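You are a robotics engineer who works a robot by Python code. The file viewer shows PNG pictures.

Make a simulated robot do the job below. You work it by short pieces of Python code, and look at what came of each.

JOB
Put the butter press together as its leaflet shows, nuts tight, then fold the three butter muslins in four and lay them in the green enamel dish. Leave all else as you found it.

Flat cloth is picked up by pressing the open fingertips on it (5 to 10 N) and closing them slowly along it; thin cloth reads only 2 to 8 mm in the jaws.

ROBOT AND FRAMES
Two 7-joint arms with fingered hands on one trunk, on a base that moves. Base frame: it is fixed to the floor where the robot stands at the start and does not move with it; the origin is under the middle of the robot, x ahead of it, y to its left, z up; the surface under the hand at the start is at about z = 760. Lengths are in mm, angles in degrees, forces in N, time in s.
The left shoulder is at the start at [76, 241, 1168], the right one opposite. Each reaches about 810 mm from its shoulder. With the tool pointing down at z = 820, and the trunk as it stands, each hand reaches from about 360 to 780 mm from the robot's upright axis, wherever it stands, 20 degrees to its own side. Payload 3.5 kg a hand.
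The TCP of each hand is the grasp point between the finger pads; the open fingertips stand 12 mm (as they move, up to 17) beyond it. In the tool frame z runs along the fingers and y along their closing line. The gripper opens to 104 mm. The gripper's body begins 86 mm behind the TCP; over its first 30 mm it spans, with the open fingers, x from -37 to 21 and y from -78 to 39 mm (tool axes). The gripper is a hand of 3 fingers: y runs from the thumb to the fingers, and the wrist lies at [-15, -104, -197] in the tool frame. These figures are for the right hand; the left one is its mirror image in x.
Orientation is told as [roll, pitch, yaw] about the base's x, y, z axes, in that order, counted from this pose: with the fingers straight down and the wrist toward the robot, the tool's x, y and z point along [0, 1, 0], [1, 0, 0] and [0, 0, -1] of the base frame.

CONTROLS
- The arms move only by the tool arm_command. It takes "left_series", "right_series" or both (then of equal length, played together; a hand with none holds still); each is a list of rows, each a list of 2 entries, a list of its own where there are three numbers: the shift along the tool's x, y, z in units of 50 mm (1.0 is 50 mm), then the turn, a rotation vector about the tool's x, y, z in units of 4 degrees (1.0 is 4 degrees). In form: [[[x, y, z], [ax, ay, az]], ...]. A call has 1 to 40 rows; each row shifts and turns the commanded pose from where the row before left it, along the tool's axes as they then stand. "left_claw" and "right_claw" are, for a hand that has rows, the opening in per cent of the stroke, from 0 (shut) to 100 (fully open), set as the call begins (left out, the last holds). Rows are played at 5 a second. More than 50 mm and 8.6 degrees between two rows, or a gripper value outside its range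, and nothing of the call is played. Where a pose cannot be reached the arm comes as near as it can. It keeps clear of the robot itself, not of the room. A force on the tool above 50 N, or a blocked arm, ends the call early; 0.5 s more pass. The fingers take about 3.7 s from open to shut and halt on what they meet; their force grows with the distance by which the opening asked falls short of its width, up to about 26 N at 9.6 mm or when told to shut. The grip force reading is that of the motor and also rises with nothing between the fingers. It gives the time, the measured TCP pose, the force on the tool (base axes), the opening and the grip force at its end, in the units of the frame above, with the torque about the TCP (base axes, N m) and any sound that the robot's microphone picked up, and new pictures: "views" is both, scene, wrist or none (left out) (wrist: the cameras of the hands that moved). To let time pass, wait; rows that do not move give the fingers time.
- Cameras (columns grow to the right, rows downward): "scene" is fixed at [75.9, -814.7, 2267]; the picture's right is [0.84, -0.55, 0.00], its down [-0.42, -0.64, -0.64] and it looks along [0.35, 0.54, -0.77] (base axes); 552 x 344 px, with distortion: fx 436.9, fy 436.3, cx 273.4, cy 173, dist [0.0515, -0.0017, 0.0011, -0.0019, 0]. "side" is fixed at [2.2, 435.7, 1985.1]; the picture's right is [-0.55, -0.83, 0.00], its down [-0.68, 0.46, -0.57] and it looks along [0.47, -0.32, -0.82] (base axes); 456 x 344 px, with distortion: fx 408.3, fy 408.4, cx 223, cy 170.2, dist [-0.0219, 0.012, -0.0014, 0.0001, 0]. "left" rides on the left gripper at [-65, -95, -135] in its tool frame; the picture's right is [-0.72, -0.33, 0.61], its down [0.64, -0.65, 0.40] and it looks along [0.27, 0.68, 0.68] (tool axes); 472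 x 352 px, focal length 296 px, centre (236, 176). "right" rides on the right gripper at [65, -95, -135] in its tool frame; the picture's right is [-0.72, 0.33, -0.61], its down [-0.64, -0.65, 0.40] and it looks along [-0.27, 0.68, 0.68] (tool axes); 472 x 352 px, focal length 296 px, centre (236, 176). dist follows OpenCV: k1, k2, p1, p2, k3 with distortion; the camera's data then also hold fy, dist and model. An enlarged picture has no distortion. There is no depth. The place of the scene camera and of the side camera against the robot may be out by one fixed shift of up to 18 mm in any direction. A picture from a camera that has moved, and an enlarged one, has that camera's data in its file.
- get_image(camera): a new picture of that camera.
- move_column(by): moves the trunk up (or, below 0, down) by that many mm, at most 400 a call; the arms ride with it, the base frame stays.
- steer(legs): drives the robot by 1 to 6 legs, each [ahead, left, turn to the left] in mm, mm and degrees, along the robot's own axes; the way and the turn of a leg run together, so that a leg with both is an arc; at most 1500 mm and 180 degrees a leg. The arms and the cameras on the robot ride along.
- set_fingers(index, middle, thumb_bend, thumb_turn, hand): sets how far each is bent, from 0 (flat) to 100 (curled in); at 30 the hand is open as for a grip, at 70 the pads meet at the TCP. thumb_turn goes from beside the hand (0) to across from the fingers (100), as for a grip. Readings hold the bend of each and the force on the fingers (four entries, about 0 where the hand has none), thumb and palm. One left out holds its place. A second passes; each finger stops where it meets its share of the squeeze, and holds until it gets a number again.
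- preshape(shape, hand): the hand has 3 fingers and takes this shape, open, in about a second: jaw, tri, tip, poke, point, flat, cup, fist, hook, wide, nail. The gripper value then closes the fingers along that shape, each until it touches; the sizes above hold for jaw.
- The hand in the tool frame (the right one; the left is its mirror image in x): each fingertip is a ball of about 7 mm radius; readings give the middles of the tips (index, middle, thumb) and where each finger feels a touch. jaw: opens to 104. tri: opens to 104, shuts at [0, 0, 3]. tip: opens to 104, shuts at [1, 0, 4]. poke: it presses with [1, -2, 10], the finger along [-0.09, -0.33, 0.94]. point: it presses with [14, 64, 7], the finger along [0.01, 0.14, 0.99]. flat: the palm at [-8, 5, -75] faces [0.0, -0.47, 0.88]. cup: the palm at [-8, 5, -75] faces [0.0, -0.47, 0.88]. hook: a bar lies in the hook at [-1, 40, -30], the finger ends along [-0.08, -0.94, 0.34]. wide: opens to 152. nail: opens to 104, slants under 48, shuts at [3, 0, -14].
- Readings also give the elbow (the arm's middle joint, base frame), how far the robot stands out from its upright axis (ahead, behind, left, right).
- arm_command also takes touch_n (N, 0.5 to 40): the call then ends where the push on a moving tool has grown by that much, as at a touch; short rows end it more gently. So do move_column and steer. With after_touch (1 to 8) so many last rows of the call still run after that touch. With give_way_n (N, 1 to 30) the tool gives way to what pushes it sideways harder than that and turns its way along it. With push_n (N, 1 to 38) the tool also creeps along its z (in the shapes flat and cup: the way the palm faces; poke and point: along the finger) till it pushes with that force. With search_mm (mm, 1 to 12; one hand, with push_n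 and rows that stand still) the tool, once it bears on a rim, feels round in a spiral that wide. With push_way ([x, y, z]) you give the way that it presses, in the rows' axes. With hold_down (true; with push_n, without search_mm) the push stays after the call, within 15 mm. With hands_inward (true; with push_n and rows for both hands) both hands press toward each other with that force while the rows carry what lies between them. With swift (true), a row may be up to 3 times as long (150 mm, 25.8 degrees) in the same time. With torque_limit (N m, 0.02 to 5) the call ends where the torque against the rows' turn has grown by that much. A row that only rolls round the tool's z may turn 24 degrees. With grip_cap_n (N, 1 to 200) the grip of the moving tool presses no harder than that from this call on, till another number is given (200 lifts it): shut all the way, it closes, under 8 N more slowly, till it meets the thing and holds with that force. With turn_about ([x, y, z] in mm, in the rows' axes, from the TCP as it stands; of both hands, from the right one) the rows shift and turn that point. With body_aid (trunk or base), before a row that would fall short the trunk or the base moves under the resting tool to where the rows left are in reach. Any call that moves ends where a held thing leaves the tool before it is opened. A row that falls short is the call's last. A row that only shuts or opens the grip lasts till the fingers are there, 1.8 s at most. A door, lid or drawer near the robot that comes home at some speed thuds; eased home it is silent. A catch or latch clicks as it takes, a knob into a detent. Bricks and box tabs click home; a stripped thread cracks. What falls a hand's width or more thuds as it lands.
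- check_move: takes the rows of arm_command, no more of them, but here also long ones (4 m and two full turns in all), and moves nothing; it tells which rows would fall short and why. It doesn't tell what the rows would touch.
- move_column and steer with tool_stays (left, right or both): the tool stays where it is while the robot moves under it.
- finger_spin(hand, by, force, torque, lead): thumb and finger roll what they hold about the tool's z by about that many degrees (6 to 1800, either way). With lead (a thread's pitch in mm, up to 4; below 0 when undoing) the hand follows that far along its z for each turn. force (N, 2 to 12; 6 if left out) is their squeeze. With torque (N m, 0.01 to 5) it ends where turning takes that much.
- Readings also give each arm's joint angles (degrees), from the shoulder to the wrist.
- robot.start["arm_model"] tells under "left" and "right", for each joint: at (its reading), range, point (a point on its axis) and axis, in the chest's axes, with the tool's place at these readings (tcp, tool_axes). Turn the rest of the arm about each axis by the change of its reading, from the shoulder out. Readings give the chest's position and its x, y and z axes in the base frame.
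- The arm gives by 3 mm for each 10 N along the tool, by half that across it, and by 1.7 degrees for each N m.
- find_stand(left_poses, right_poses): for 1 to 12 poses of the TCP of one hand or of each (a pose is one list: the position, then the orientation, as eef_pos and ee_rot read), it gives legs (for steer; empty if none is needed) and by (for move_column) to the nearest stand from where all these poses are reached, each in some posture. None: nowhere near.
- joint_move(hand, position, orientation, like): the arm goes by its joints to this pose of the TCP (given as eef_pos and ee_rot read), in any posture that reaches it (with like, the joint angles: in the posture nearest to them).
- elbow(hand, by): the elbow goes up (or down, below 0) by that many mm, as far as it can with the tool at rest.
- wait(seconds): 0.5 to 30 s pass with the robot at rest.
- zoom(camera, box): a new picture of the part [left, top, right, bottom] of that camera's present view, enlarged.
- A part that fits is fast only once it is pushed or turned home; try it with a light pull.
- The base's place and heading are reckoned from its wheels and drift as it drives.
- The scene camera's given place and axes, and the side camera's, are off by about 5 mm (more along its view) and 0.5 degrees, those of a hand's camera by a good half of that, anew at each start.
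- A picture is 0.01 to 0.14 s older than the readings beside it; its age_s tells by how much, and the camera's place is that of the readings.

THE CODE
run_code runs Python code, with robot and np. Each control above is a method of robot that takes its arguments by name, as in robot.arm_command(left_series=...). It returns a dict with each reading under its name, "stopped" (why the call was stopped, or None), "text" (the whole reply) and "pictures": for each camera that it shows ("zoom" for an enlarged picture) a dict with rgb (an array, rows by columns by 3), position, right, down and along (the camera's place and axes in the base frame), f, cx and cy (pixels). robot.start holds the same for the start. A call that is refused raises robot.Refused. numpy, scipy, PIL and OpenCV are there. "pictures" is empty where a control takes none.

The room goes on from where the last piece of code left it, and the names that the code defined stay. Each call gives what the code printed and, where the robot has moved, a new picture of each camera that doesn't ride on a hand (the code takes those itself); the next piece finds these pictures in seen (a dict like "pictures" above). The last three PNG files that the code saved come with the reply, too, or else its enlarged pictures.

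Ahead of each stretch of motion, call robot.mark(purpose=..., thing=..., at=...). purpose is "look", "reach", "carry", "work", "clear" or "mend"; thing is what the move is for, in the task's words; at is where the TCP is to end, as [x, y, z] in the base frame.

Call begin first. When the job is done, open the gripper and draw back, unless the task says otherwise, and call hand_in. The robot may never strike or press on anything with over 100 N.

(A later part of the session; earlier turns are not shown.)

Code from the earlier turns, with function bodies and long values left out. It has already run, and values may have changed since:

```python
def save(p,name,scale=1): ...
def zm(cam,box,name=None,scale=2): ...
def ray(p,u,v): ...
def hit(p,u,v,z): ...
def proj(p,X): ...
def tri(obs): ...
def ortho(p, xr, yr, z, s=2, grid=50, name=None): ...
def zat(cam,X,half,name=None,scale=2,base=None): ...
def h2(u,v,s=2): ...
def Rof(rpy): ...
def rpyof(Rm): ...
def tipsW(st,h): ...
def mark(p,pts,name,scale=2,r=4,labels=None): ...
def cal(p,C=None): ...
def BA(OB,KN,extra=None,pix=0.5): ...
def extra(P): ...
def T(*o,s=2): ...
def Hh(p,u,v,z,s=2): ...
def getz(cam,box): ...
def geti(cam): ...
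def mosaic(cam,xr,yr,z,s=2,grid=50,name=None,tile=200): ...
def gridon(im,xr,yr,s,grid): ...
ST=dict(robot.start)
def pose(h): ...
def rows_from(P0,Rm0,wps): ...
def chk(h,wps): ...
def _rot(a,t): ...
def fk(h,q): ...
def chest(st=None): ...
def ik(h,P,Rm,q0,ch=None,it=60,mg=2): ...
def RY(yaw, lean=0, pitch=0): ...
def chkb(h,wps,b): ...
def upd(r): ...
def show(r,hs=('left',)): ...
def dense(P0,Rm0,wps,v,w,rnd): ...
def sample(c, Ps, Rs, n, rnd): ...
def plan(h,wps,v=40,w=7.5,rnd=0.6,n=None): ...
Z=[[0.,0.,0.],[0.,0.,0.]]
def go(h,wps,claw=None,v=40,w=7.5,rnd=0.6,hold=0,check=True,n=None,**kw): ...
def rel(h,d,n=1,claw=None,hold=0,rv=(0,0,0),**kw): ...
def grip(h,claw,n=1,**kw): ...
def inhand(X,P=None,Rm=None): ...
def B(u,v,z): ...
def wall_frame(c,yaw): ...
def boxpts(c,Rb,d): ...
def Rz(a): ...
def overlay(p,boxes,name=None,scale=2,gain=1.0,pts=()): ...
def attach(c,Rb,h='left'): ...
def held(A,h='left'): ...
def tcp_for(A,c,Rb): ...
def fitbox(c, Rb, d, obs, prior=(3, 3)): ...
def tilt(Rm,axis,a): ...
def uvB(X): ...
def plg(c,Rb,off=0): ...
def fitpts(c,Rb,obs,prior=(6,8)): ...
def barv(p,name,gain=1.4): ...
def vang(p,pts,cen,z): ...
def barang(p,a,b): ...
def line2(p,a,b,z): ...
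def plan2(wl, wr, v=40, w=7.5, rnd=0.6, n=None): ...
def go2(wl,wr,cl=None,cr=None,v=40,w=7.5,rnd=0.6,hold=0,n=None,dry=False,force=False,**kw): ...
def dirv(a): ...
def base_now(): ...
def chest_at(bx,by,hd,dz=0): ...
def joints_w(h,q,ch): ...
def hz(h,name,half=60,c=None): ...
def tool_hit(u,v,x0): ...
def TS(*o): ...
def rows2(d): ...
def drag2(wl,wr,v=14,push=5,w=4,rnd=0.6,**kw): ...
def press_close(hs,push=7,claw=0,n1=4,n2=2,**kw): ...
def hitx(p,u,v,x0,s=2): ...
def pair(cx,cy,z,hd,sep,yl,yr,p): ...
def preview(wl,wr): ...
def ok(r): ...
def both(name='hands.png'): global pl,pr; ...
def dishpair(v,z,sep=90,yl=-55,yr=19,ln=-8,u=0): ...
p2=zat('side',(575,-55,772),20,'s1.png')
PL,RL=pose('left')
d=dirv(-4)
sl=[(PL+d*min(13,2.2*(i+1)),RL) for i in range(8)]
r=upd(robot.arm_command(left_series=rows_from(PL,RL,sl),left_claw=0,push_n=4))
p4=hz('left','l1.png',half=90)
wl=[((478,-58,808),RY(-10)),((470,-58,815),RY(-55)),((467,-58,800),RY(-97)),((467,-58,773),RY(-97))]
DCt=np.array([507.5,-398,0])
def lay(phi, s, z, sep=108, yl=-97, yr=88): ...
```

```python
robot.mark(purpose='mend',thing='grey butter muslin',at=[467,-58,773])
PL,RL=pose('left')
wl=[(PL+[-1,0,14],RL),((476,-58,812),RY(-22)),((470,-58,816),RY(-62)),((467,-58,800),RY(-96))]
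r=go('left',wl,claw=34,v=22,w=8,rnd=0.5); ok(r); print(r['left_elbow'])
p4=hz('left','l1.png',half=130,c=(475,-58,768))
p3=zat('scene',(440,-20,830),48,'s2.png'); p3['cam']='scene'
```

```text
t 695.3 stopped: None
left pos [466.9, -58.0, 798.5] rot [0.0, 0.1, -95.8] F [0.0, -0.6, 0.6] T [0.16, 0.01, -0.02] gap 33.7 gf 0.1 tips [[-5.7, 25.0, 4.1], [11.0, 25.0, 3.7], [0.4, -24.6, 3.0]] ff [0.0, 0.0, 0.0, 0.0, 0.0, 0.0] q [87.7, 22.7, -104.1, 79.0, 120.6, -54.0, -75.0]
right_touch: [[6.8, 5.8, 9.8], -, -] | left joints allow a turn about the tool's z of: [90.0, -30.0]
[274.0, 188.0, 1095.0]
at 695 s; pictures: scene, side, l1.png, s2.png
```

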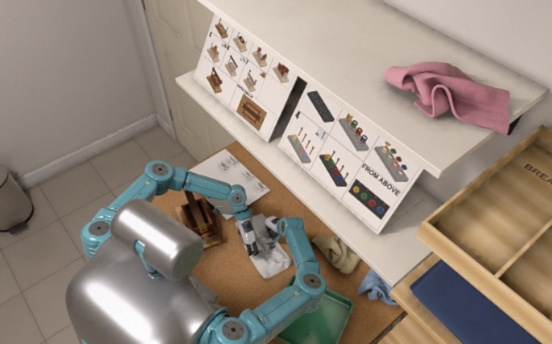

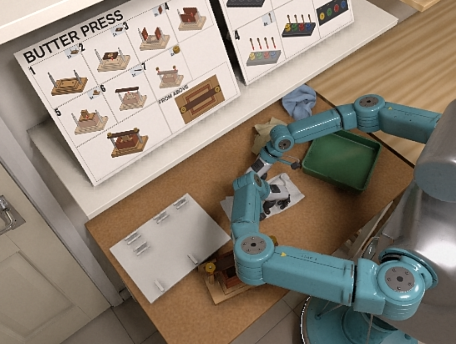

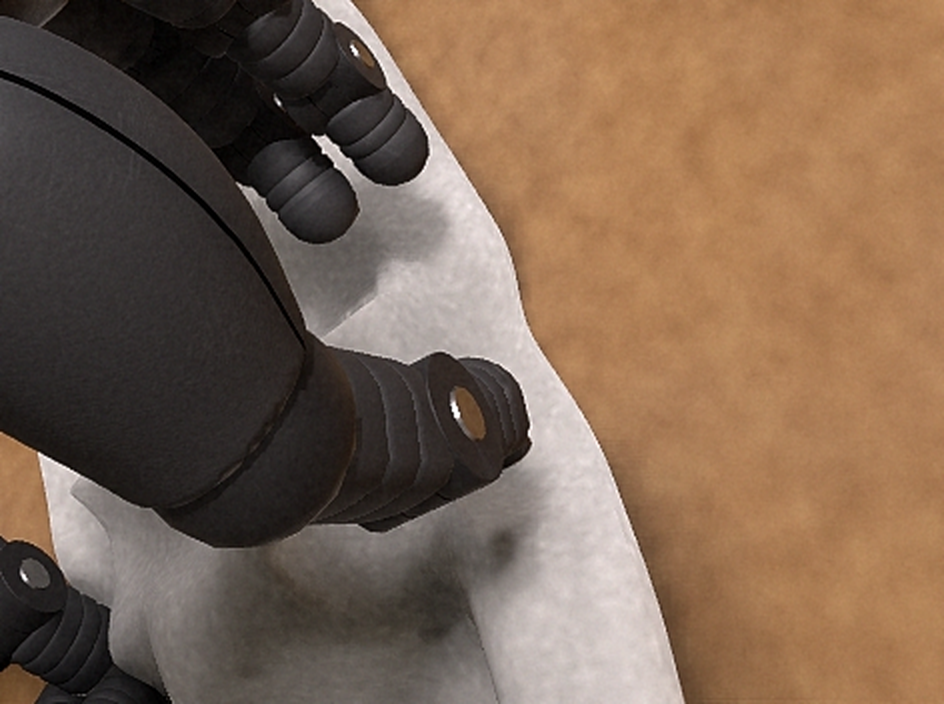

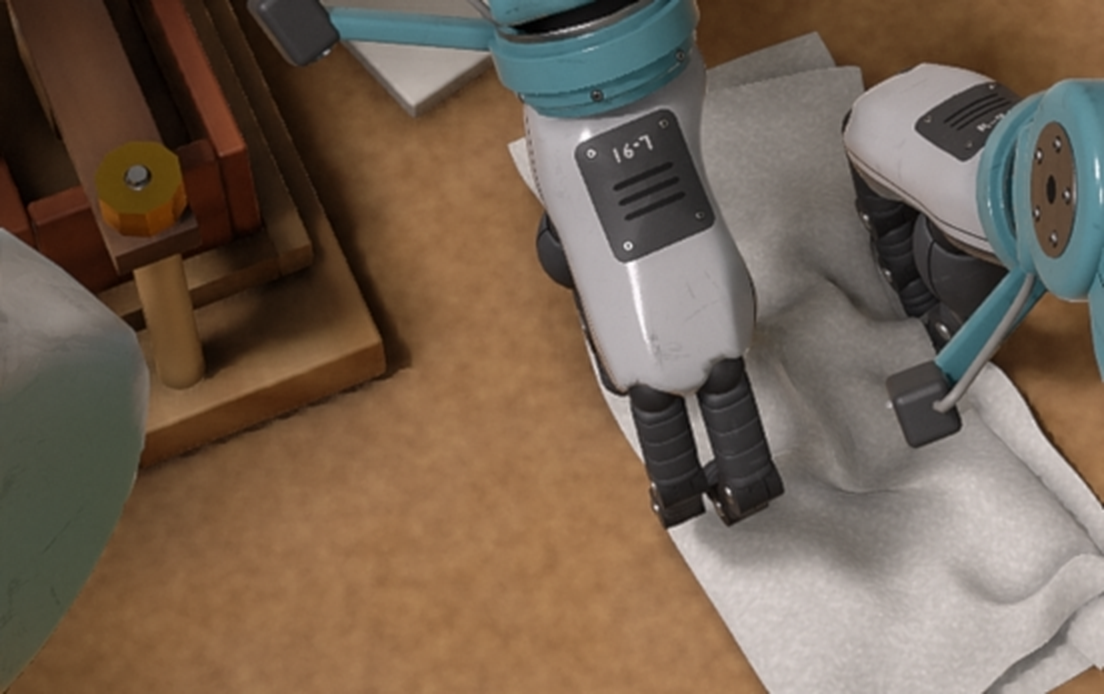

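```python
print([Hh(p4,*uv,766) for uv in [(430,120),(505,240),(530,330),(600,445),(650,580)]])
r=go('left',[((470.5,-46,786),RY(-96,0,-0.8)),((470.5,-45,774.5),RY(-96,0,-0.8))],v=11); ok(r)
r=upd(robot.arm_command(left_series=[Z]*4,push_n=6)); show(r,('left',)); ok(r)
p4=hz('left','l1.png',half=80)
P,Rm=pose('left'); print([(P+Rm@np.array(t)).round(1) for t in ST['left_fingertips']])
```

```text
[array([ 457.1, -106.6,  766. ]), array([458.6, -72.1, 766. ]), array([464.2, -54.7, 766. ]), array([465.1, -30.9, 766. ]), array([470.1, -10.6, 766. ])]
t 696.7 stopped: None
left pos [471.0, -44.7, 775.2] rot [0.3, 0.5, -95.8] F [0.0, -0.6, 0.2] T [0.13, -0.01, -0.03] gap 33.7 gf 0.1 tips [[-5.7, 25.0, 4.1], [11.0, 25.0, 3.7], [0.4, -24.6, 3.0]] ff [0.0, 0.1, 0.0, 0.0, 0.0, 0.1] q [84.7, 22.3, -103.5, 74.8, 120.0, -54.5, -78.9]
right_touch: [[7.2, 5.6, 9.8], -, -] | left joints allow a turn about the tool's z of: [90.0, -30.0]
t 697.8 stopped: None
left pos [470.9, -45.3, 772.2] rot [0.1, 0.7, -95.8] F [-1.3, -0.7, 6.5] T [-0.05, 0.02, -0.01] gap 34.0 gf 0.1 tips [[-5.7, 25.0, 4.1], [11.0, 25.0, 3.7], [0.4, -24.6, 3.0]] ff [0.0, 0.0, 0.0, 0.0, 0.0, 0.0] q [84.3, 21.9, -103.5, 74.1, 119.7, -54.6, -79.0]
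left_mean force: [-0.54, -0.51, 4.03] | right_mean force: [1.74, 0.44, 6.8] | right_touch: [[7.0, 6.5, 9.5], -, -] | left joints allow a turn about the tool's z of: [80.0, -30.0]
[array([462.7, -69.5, 767.8]), array([479.3, -71.2, 768.2]), array([473.8, -20.8, 769.5])]
at 698 s; pictures: scene, side, l1.png
```

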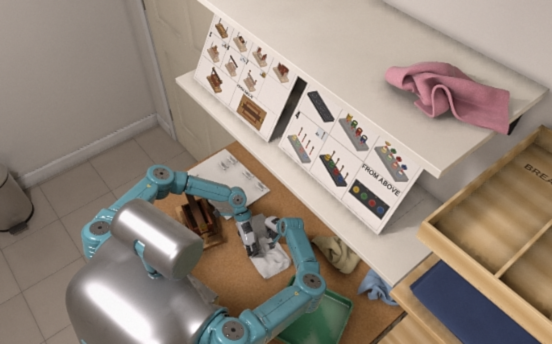

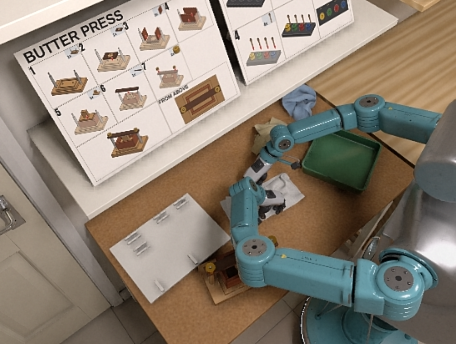

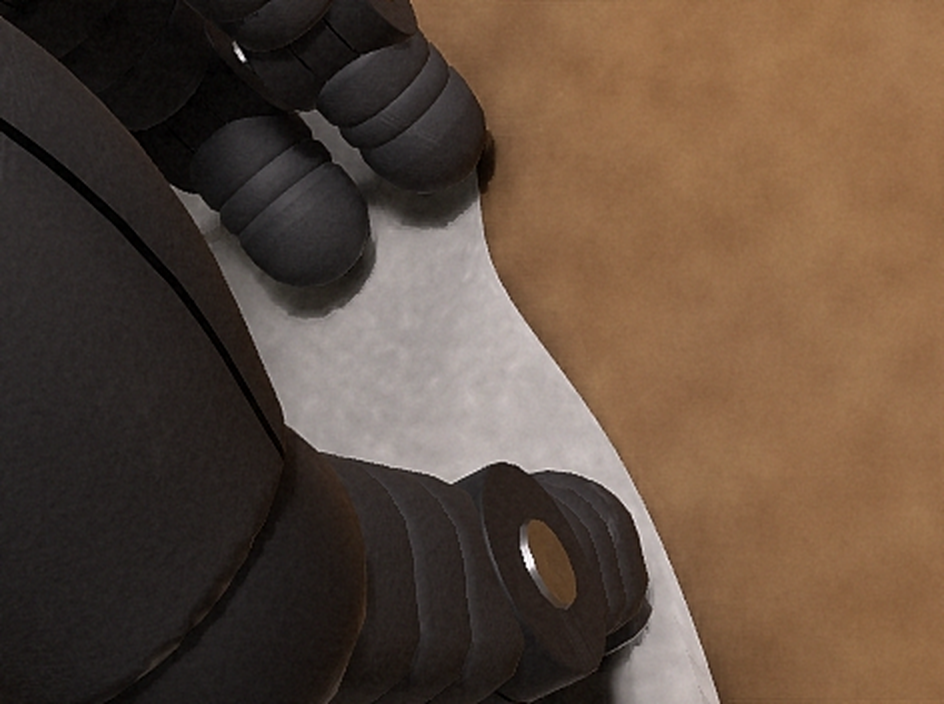

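```python
r=upd(robot.arm_command(left_series=[Z]*2,left_claw=0,push_n=5)); show(r,('left',)); ok(r)
p0=hz('left','l0.png',half=90)
robot.mark(purpose='work',thing='grey butter muslin',at=[472,-52,810])
PL,RL=pose('left'); PR,RR=pose('right')
r=go2([(PL+[0,-2,12],RL),(PL+[1,-6,38],RY(-92))],[(PR+[0,0,12],RR),(PR+[0,2,38],RY(88))],v=10); ok(r)
both()
p2=zat('side',(530,-55,790),45,'s1.png'); p2['cam']='side'
```

```text
t 701.0 stopped: None
left pos [471.6, -44.3, 770.0] rot [0.2, 1.0, -95.8] F [1.2, 0.0, 4.6] T [0.08, 0.0, -0.05] gap 3.4 gf 25.4 tips [[-6.3, 15.1, 1.4], [11.3, 2.4, 2.1], [-2.0, 6.8, -1.5]] ff [0.0, 0.0, 0.0, 0.0, 0.1, 0.0] q [84.1, 21.8, -103.5, 73.9, 119.4, -54.5, -79.0]
left_mean force: [0.74, 0.0, 4.53] | right_mean force: [1.55, 0.34, 6.93] | right_touch: [[7.0, 6.6, 10.0], -, -] | left joints allow a turn about the tool's z of: [80.0, -30.0]
t 703.0 stopped: None
left pos [471.7, -50.5, 806.0] rot [0.2, -0.1, -92.2] F [0.3, -0.3, -0.2] T [0.07, 0.06, -0.05] gap 1.6 gf 26.1 tips [[-6.6, 17.1, 2.5], [10.6, -0.1, 0.4], [-1.6, 8.2, -0.7]] ff [0.0, 0.0, 0.0, 0.1, 0.0, 0.0] q [87.5, 24.6, -102.2, 80.5, 118.6, -53.4, -71.3]
right pos [580.0, -55.4, 805.7] rot [-0.2, 0.4, 87.9] F [0.0, 0.5, 0.2] T [-0.09, -0.01, 0.0] gap 0.0 gf 26.4 tips [[3.4, 4.5, 3.4], [-9.9, -3.0, 3.0], [0.7, -8.6, 2.7]] ff [0.1, 0.0, 0.0, 0.0, 0.0, 0.1] q [79.3, 17.5, -87.5, 69.6, 85.6, -45.1, -21.3]
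left joints allow a turn about the tool's z of: [80.0, -30.0] | right joints allow a turn about the tool's z of: [80.0, -40.0]
elbows [268.0, 196.0, 1096.0] [484.0, -411.0, 1060.0]
at 703 s; pictures: scene, side, l0.png, hands.png, s1.png
```

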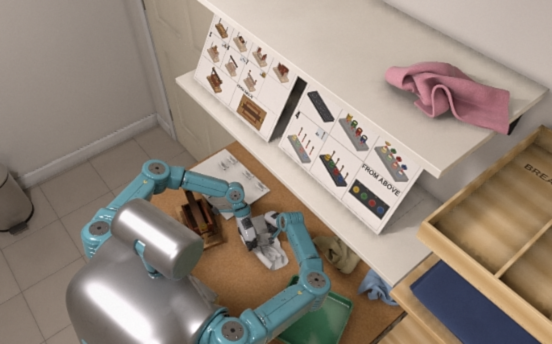

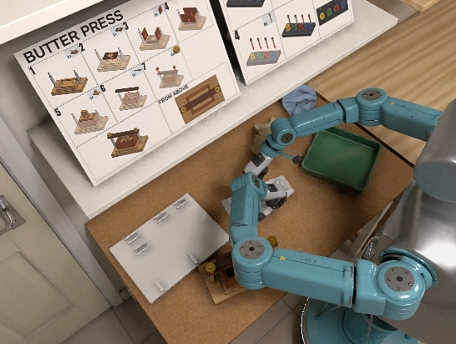

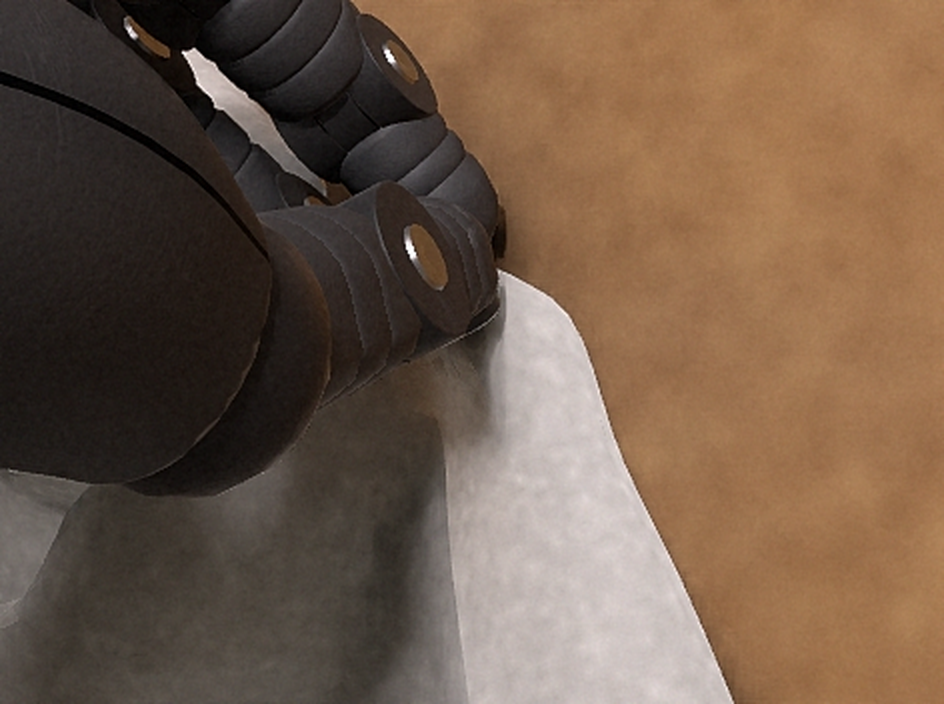

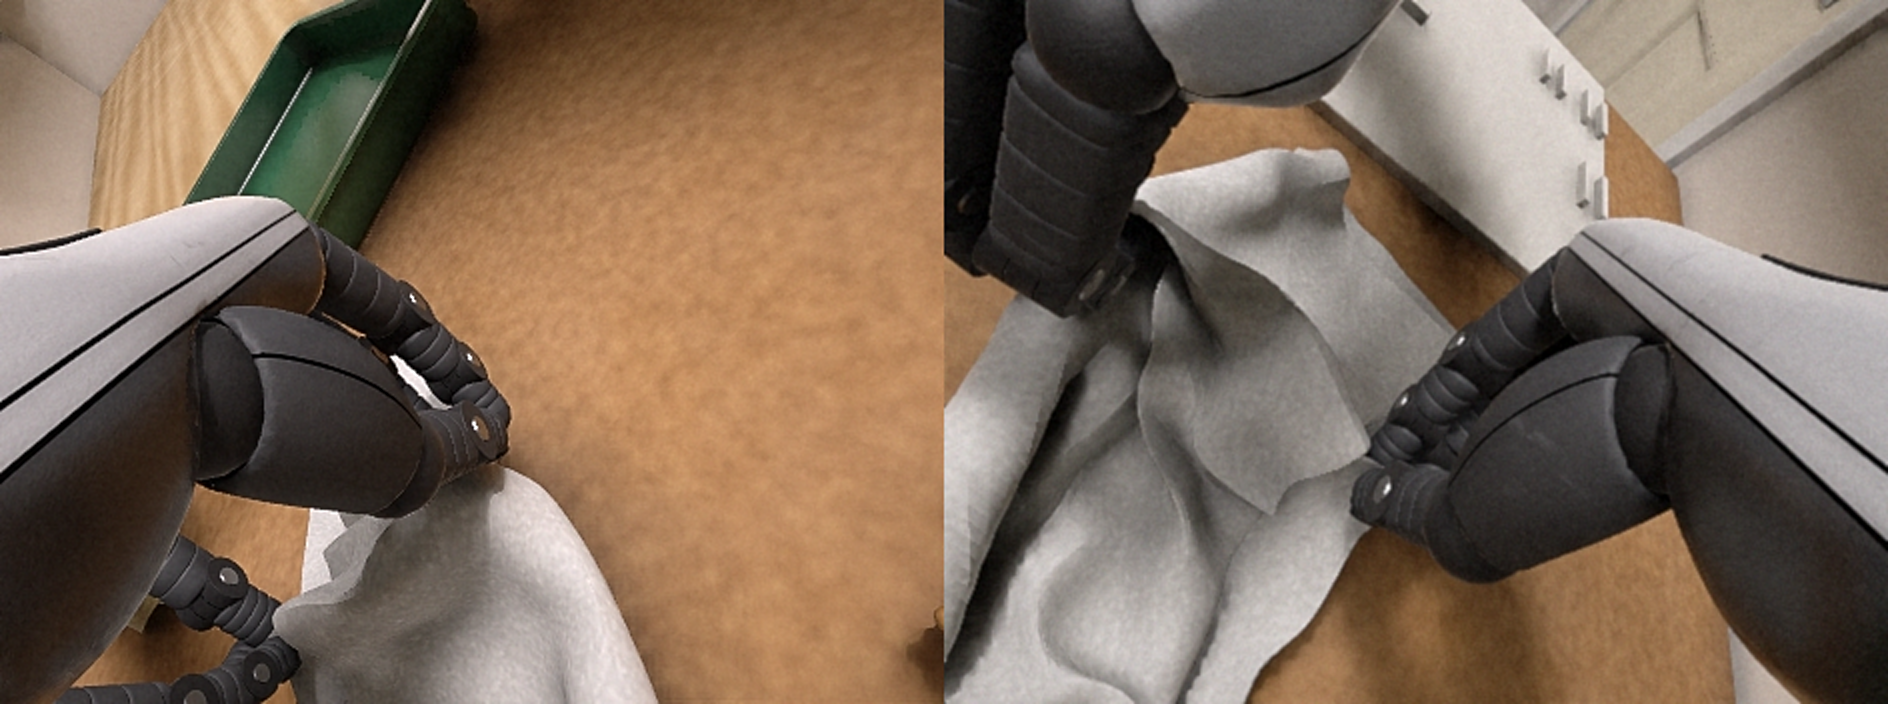

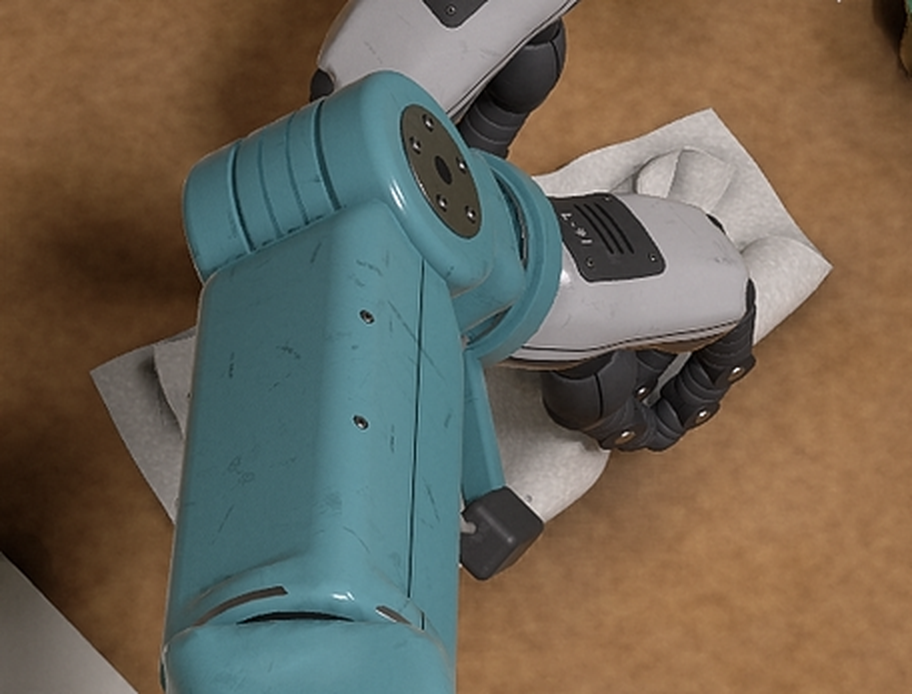

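```python
p3=zat('scene',(520,-70,790),36,'s2.png'); p3['cam']='scene'
p1=hz('right','r1.png',half=150,c=(490,-60,790))
p4=hz('left','l1.png',half=70)
```

```text
at 703 s; pictures: s2.png, r1.png, l1.png
```

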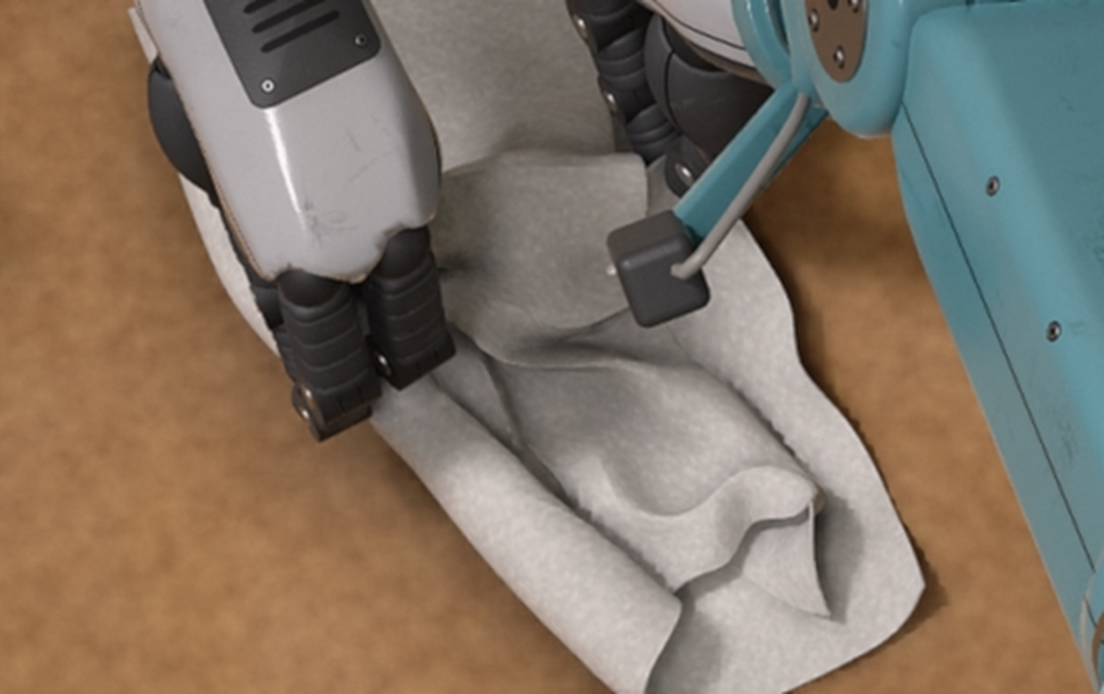

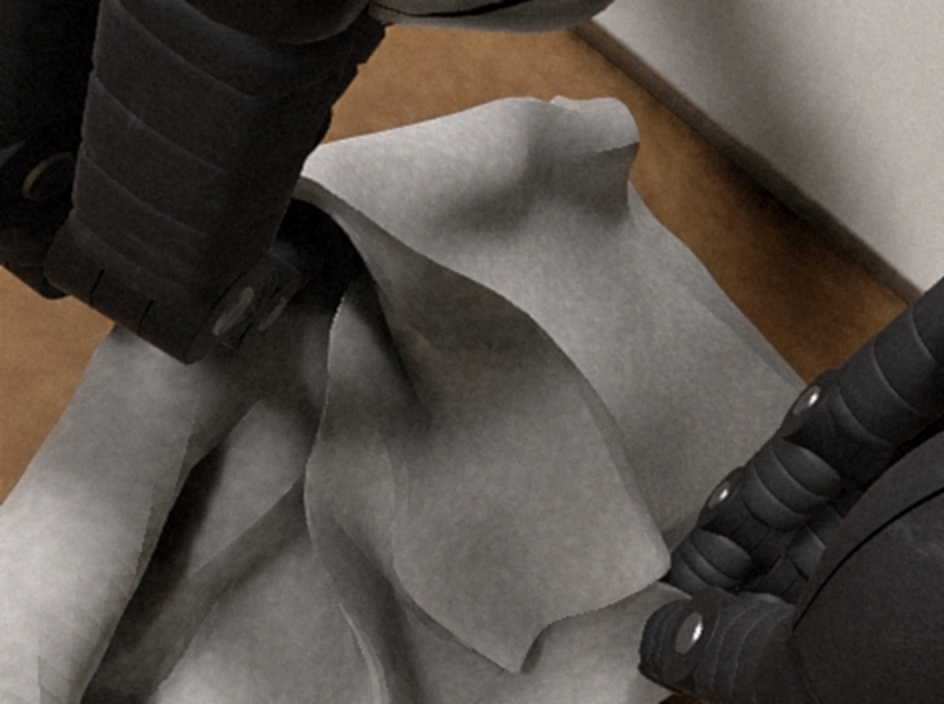

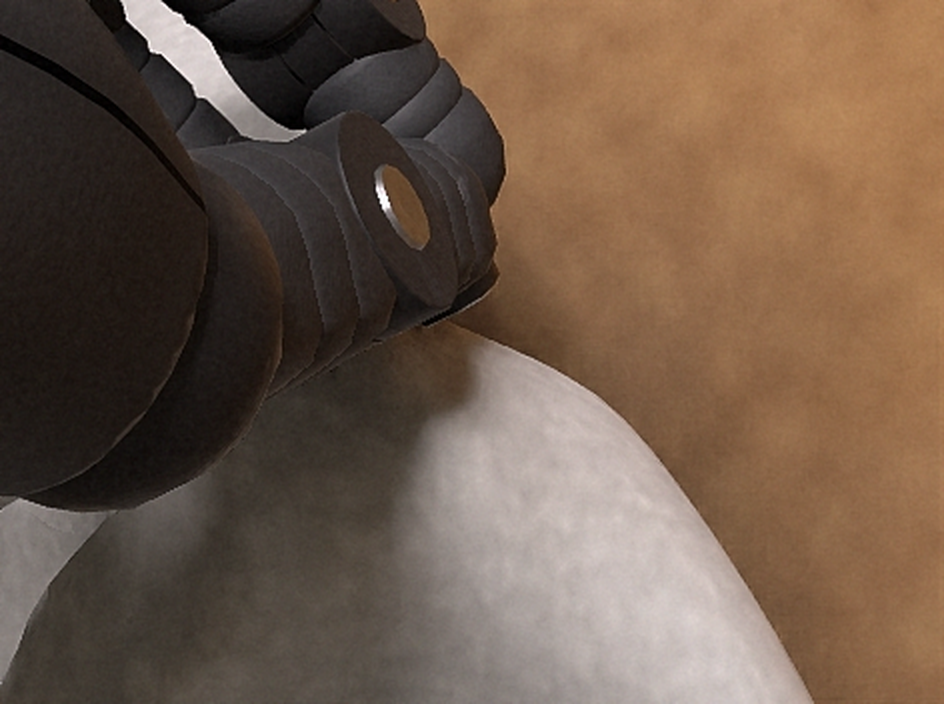

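```python
robot.mark(purpose='mend',thing='grey butter muslin',at=[478,-50,775])
PL,RL=pose('left')
r=upd(robot.arm_command(left_series=rows_from(PL,RL,[(PL+[-1.2*(i+1),0,1.5*(i+1)],RL) for i in range(8)]),left_claw=44)); show(r,('left',))
p4=hz('left','l1.png',half=130,c=(485,-50,775))
p1=hz('right','r1.png',half=150,c=(490,-60,790))
p3=zat('scene',(500,-60,780),30,'s2.png'); p3['cam']='scene'
```

```text
t 705.0 stopped: None
left pos [462.7, -50.0, 818.3] rot [0.2, 0.0, -92.3] F [0.4, -0.2, -0.2] T [0.04, 0.05, -0.02] gap 45.7 gf 0.0 tips [[-5.7, 30.1, 4.3], [11.3, 30.0, 4.4], [-0.3, -30.9, 3.6]] ff [0.1, 0.0, 0.1, 0.1, 0.0, 0.0] q [88.9, 26.7, -102.2, 84.6, 117.8, -53.2, -68.8]
left joints allow a turn about the tool's z of: [90.0, -30.0]
at 705 s; pictures: scene, side, l1.png, r1.png, s2.png
```

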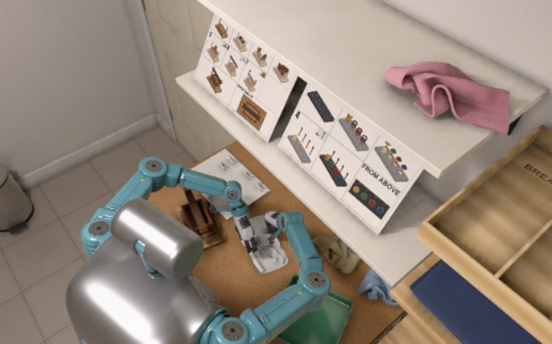

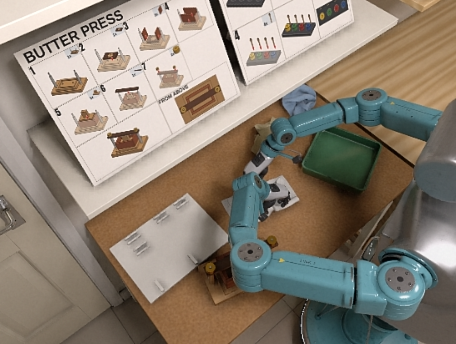

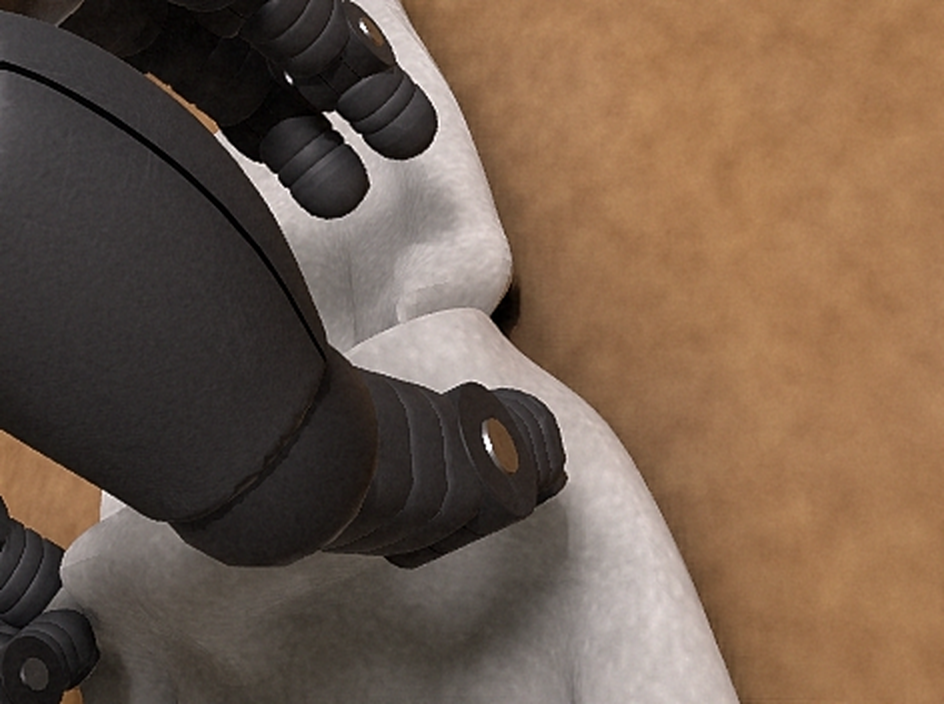

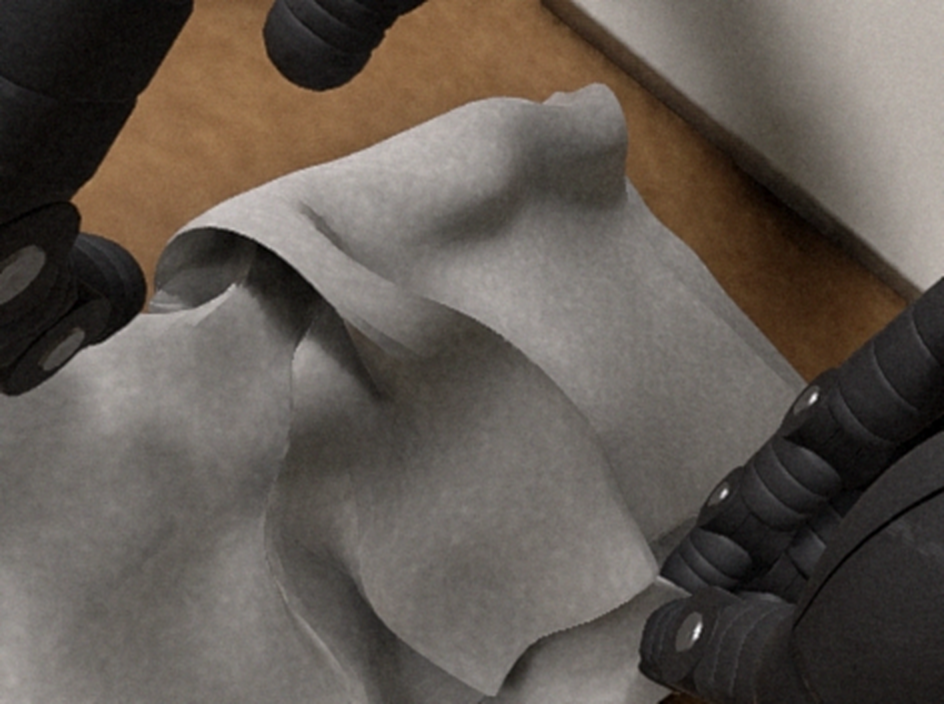

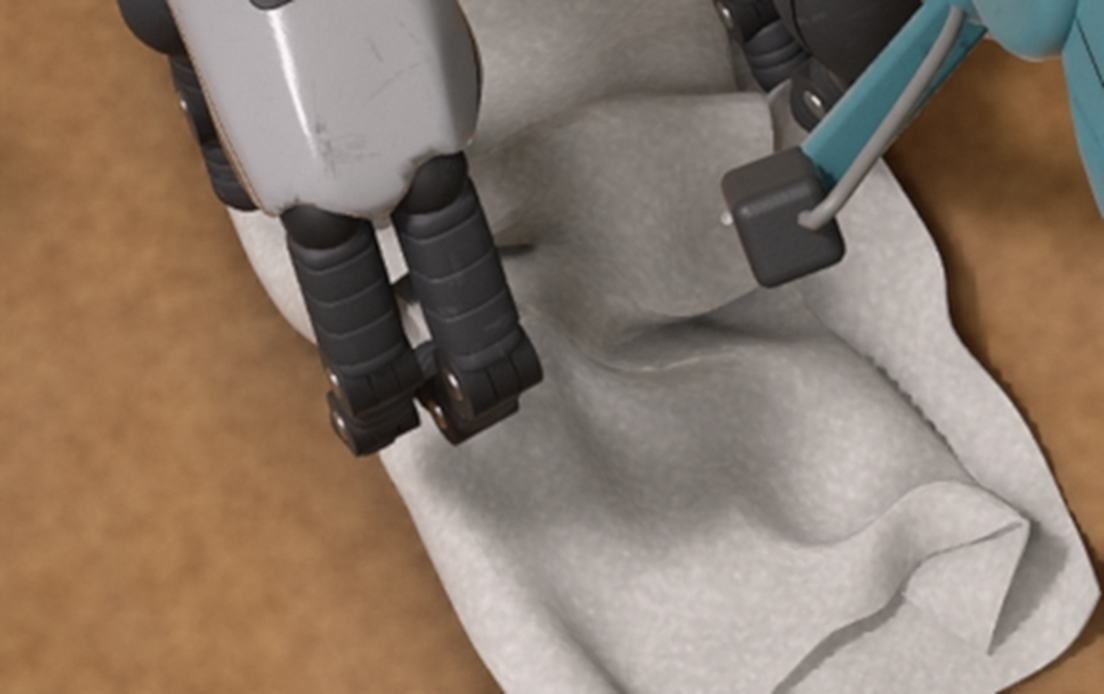

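```python
for a_,b_ in [((190,229),(480,308)),((160,275),(495,322)),((250,238),(430,312)),((320,290),(350,348)),((155,312),(510,275))]:
    print(a_,b_,TS((p1,*a_),(p4,*b_)))
print([Hh(p4,*uv,768) for uv in [(470,120),(505,230),(545,370),(610,430),(690,575)]])
```

```text
(190, 229) (480, 308) (array([468.7, -51.7, 795.1]), array([2.9, 2.9]))
(160, 275) (495, 322) (array([470.1, -54.8, 784.4]), array([1.2, 1.2]))
(250, 238) (430, 312) (array([475.9, -52.1, 802.8]), array([4.6, 4.6]))
(320, 290) (350, 348) (array([490.3, -54.7, 807.1]), array([3.9, 3.9]))
(155, 312) (510, 275) (array([468.8, -61. , 780.4]), array([6., 6.]))
[array([ 457.8, -109.8,  768. ]), array([463.8, -80.7, 768. ]), array([471.1, -50.2, 768. ]), array([465.6, -33.1, 768. ]), array([466.1,  -6.1, 768. ])]
at 705 s; pictures: none, as the robot has not moved
```

```python
r=go('left',[((477,-56,806),RY(-92)),((479,-56,779),RY(-92))],claw=34,v=11); ok(r)
p0=hz('left','l0.png',half=80)
PL,RL=pose('left')
sl=[(PL+[0,min(7,1.2*(i+1)),0],RL) for i in range(8)]
r=upd(robot.arm_command(left_series=rows_from(PL,RL,sl),left_claw=0)); show(r,('left',)); ok(r)
p4=hz('left','l1.png',half=80)
p1=hz('right','r1.png',half=150,c=(490,-60,790))
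```

```text
t 706.6 stopped: None
left pos [478.6, -56.6, 778.4] rot [-0.4, -0.2, -91.9] F [-0.2, -0.3, 0.5] T [0.06, -0.02, 0.0] gap 35.3 gf 0.0 tips [[-6.0, 25.0, 4.1], [11.2, 24.2, 3.5], [-0.8, -25.2, 3.6]] ff [0.1, 0.0, 0.1, 0.0, 0.0, 0.1] q [84.6, 21.3, -102.8, 74.6, 119.6, -52.8, -74.4]
left joints allow a turn about the tool's z of: [70.0, -30.0]
t 708.7 stopped: None
left pos [478.7, -49.4, 779.5] rot [-0.4, -0.2, -91.9] F [-0.3, -0.9, 3.0] T [0.16, 0.04, -0.04] gap 0.0 gf 26.0 tips [[-6.7, 2.1, 4.4], [8.0, 3.7, 3.8], [1.0, -11.9, 3.8]] ff [0.1, 0.0, 0.0, 0.0, 0.0, 0.0] q [84.6, 22.1, -102.4, 74.4, 119.7, -53.5, -75.3]
left_mean force: [-0.06, -1.15, 1.62] | right_mean force: [-0.46, 0.61, -0.12] | left joints allow a turn about the tool's z of: [70.0, -30.0]
at 709 s; pictures: scene, side, l0.png, l1.png, r1.png
```

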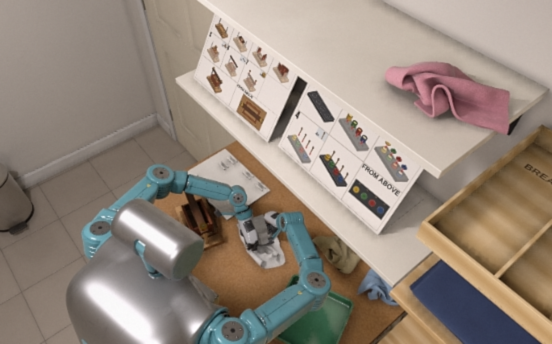

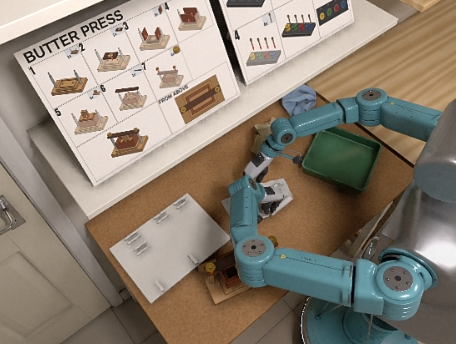

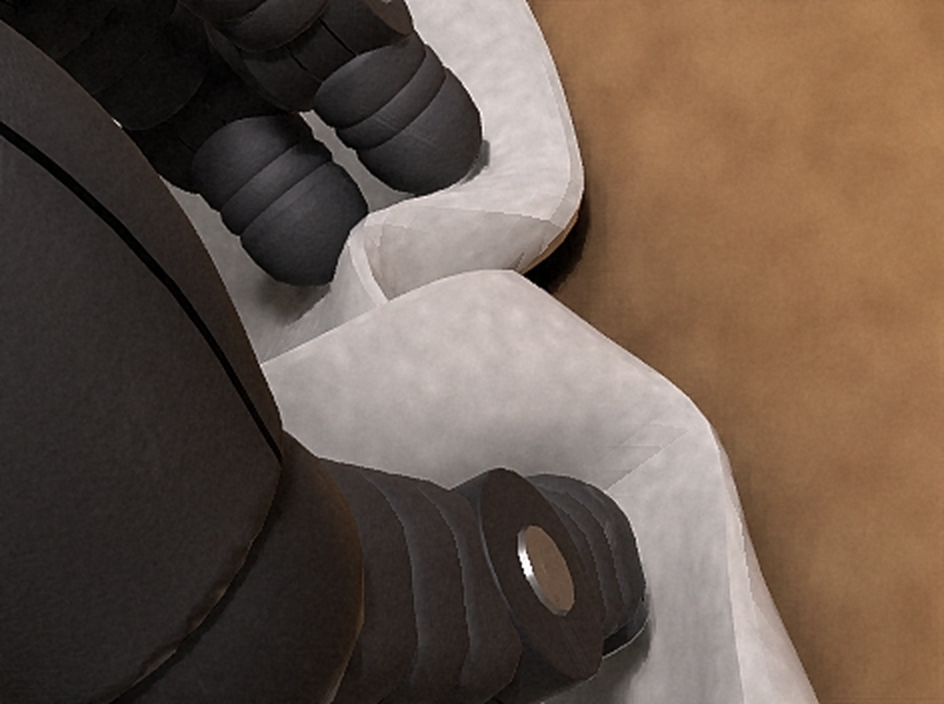

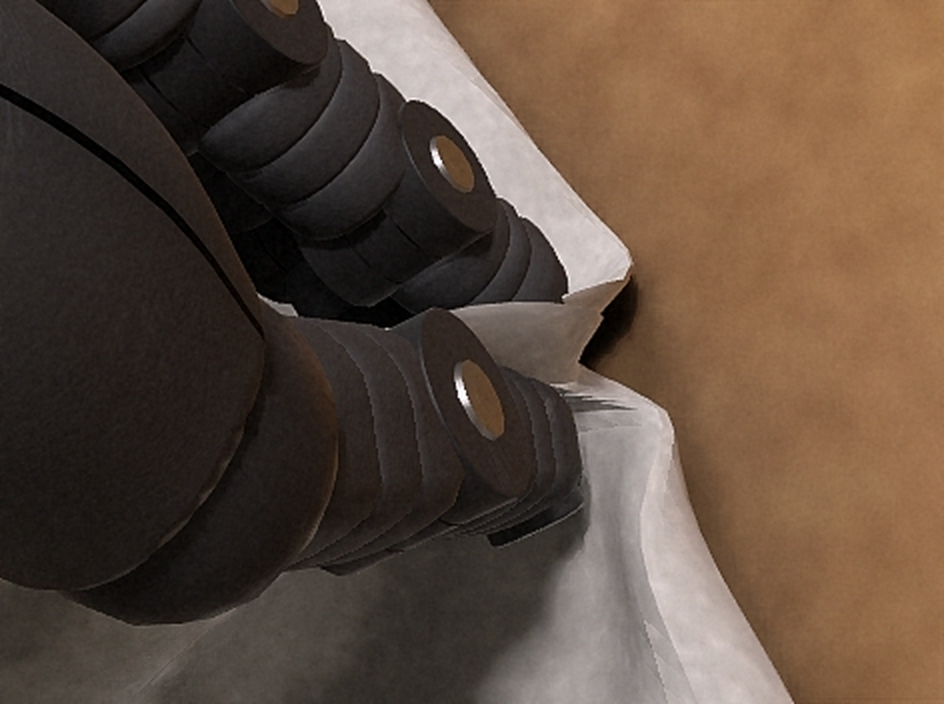

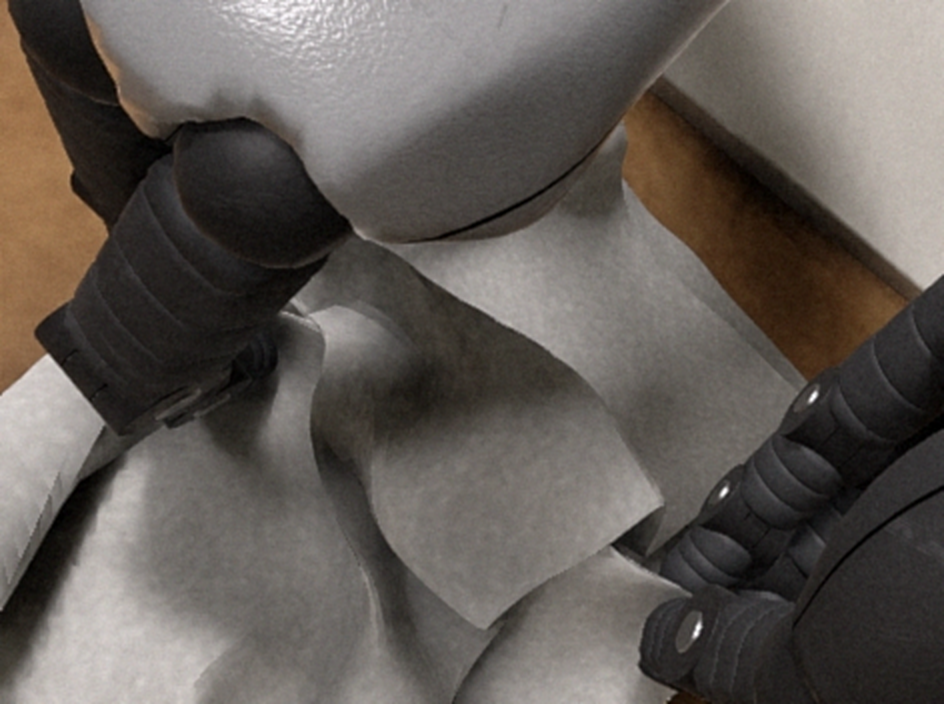

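```python
robot.mark(purpose='work',thing='grey butter muslin',at=[474,-54,930])
r=go2([((476,-52,822),RY(-90)),((473,-54,880),RY(-88)),((472,-56,932),RY(-86))],[((580,-55,828),RY(88)),((580,-55,880),RY(86)),((580,-56,932),RY(84))],v=22,hold=2); ok(r)
both()
p2=zat('side',(530,-55,850),48,'s1.png'); p2['cam']='side'
p3=zat('scene',(525,-60,850),42,'s2.png'); p3['cam']='scene'
```

```text
t 711.4 stopped: None
left pos [472.0, -55.6, 931.2] rot [0.2, 0.1, -86.2] F [1.6, -0.7, -0.4] T [0.08, 0.03, -0.03] gap 0.0 gf 26.1 tips [[-6.7, 1.9, 3.8], [6.8, 2.6, 5.4], [1.7, -12.3, 4.1]] ff [0.0, 0.0, 0.1, 0.0, 0.1, 0.0] q [102.7, 29.2, -100.3, 92.3, 122.0, -56.1, -54.4]
right pos [579.6, -56.0, 932.0] rot [0.1, -0.2, 84.2] F [-1.8, 0.0, -0.2] T [0.05, -0.03, -0.03] gap 0.0 gf 26.1 tips [[3.4, 4.5, 3.4], [-9.9, -3.0, 3.0], [0.7, -8.6, 2.7]] ff [0.0, 0.0, 0.0, 0.0, 0.0, 0.0] q [92.1, 21.8, -84.7, 81.1, 87.2, -54.5, -7.0]
left_mean force: [1.75, -0.7, -0.35] | right_mean force: [-1.86, 0.34, -0.22] | left joints allow a turn about the tool's z of: [90.0, -30.0] | right joints allow a turn about the tool's z of: [70.0, -50.0]
elbows [259.0, 217.0, 1170.0] [501.0, -429.0, 1125.0]
at 713 s; pictures: scene, side, hands.png, s1.png, s2.png
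```

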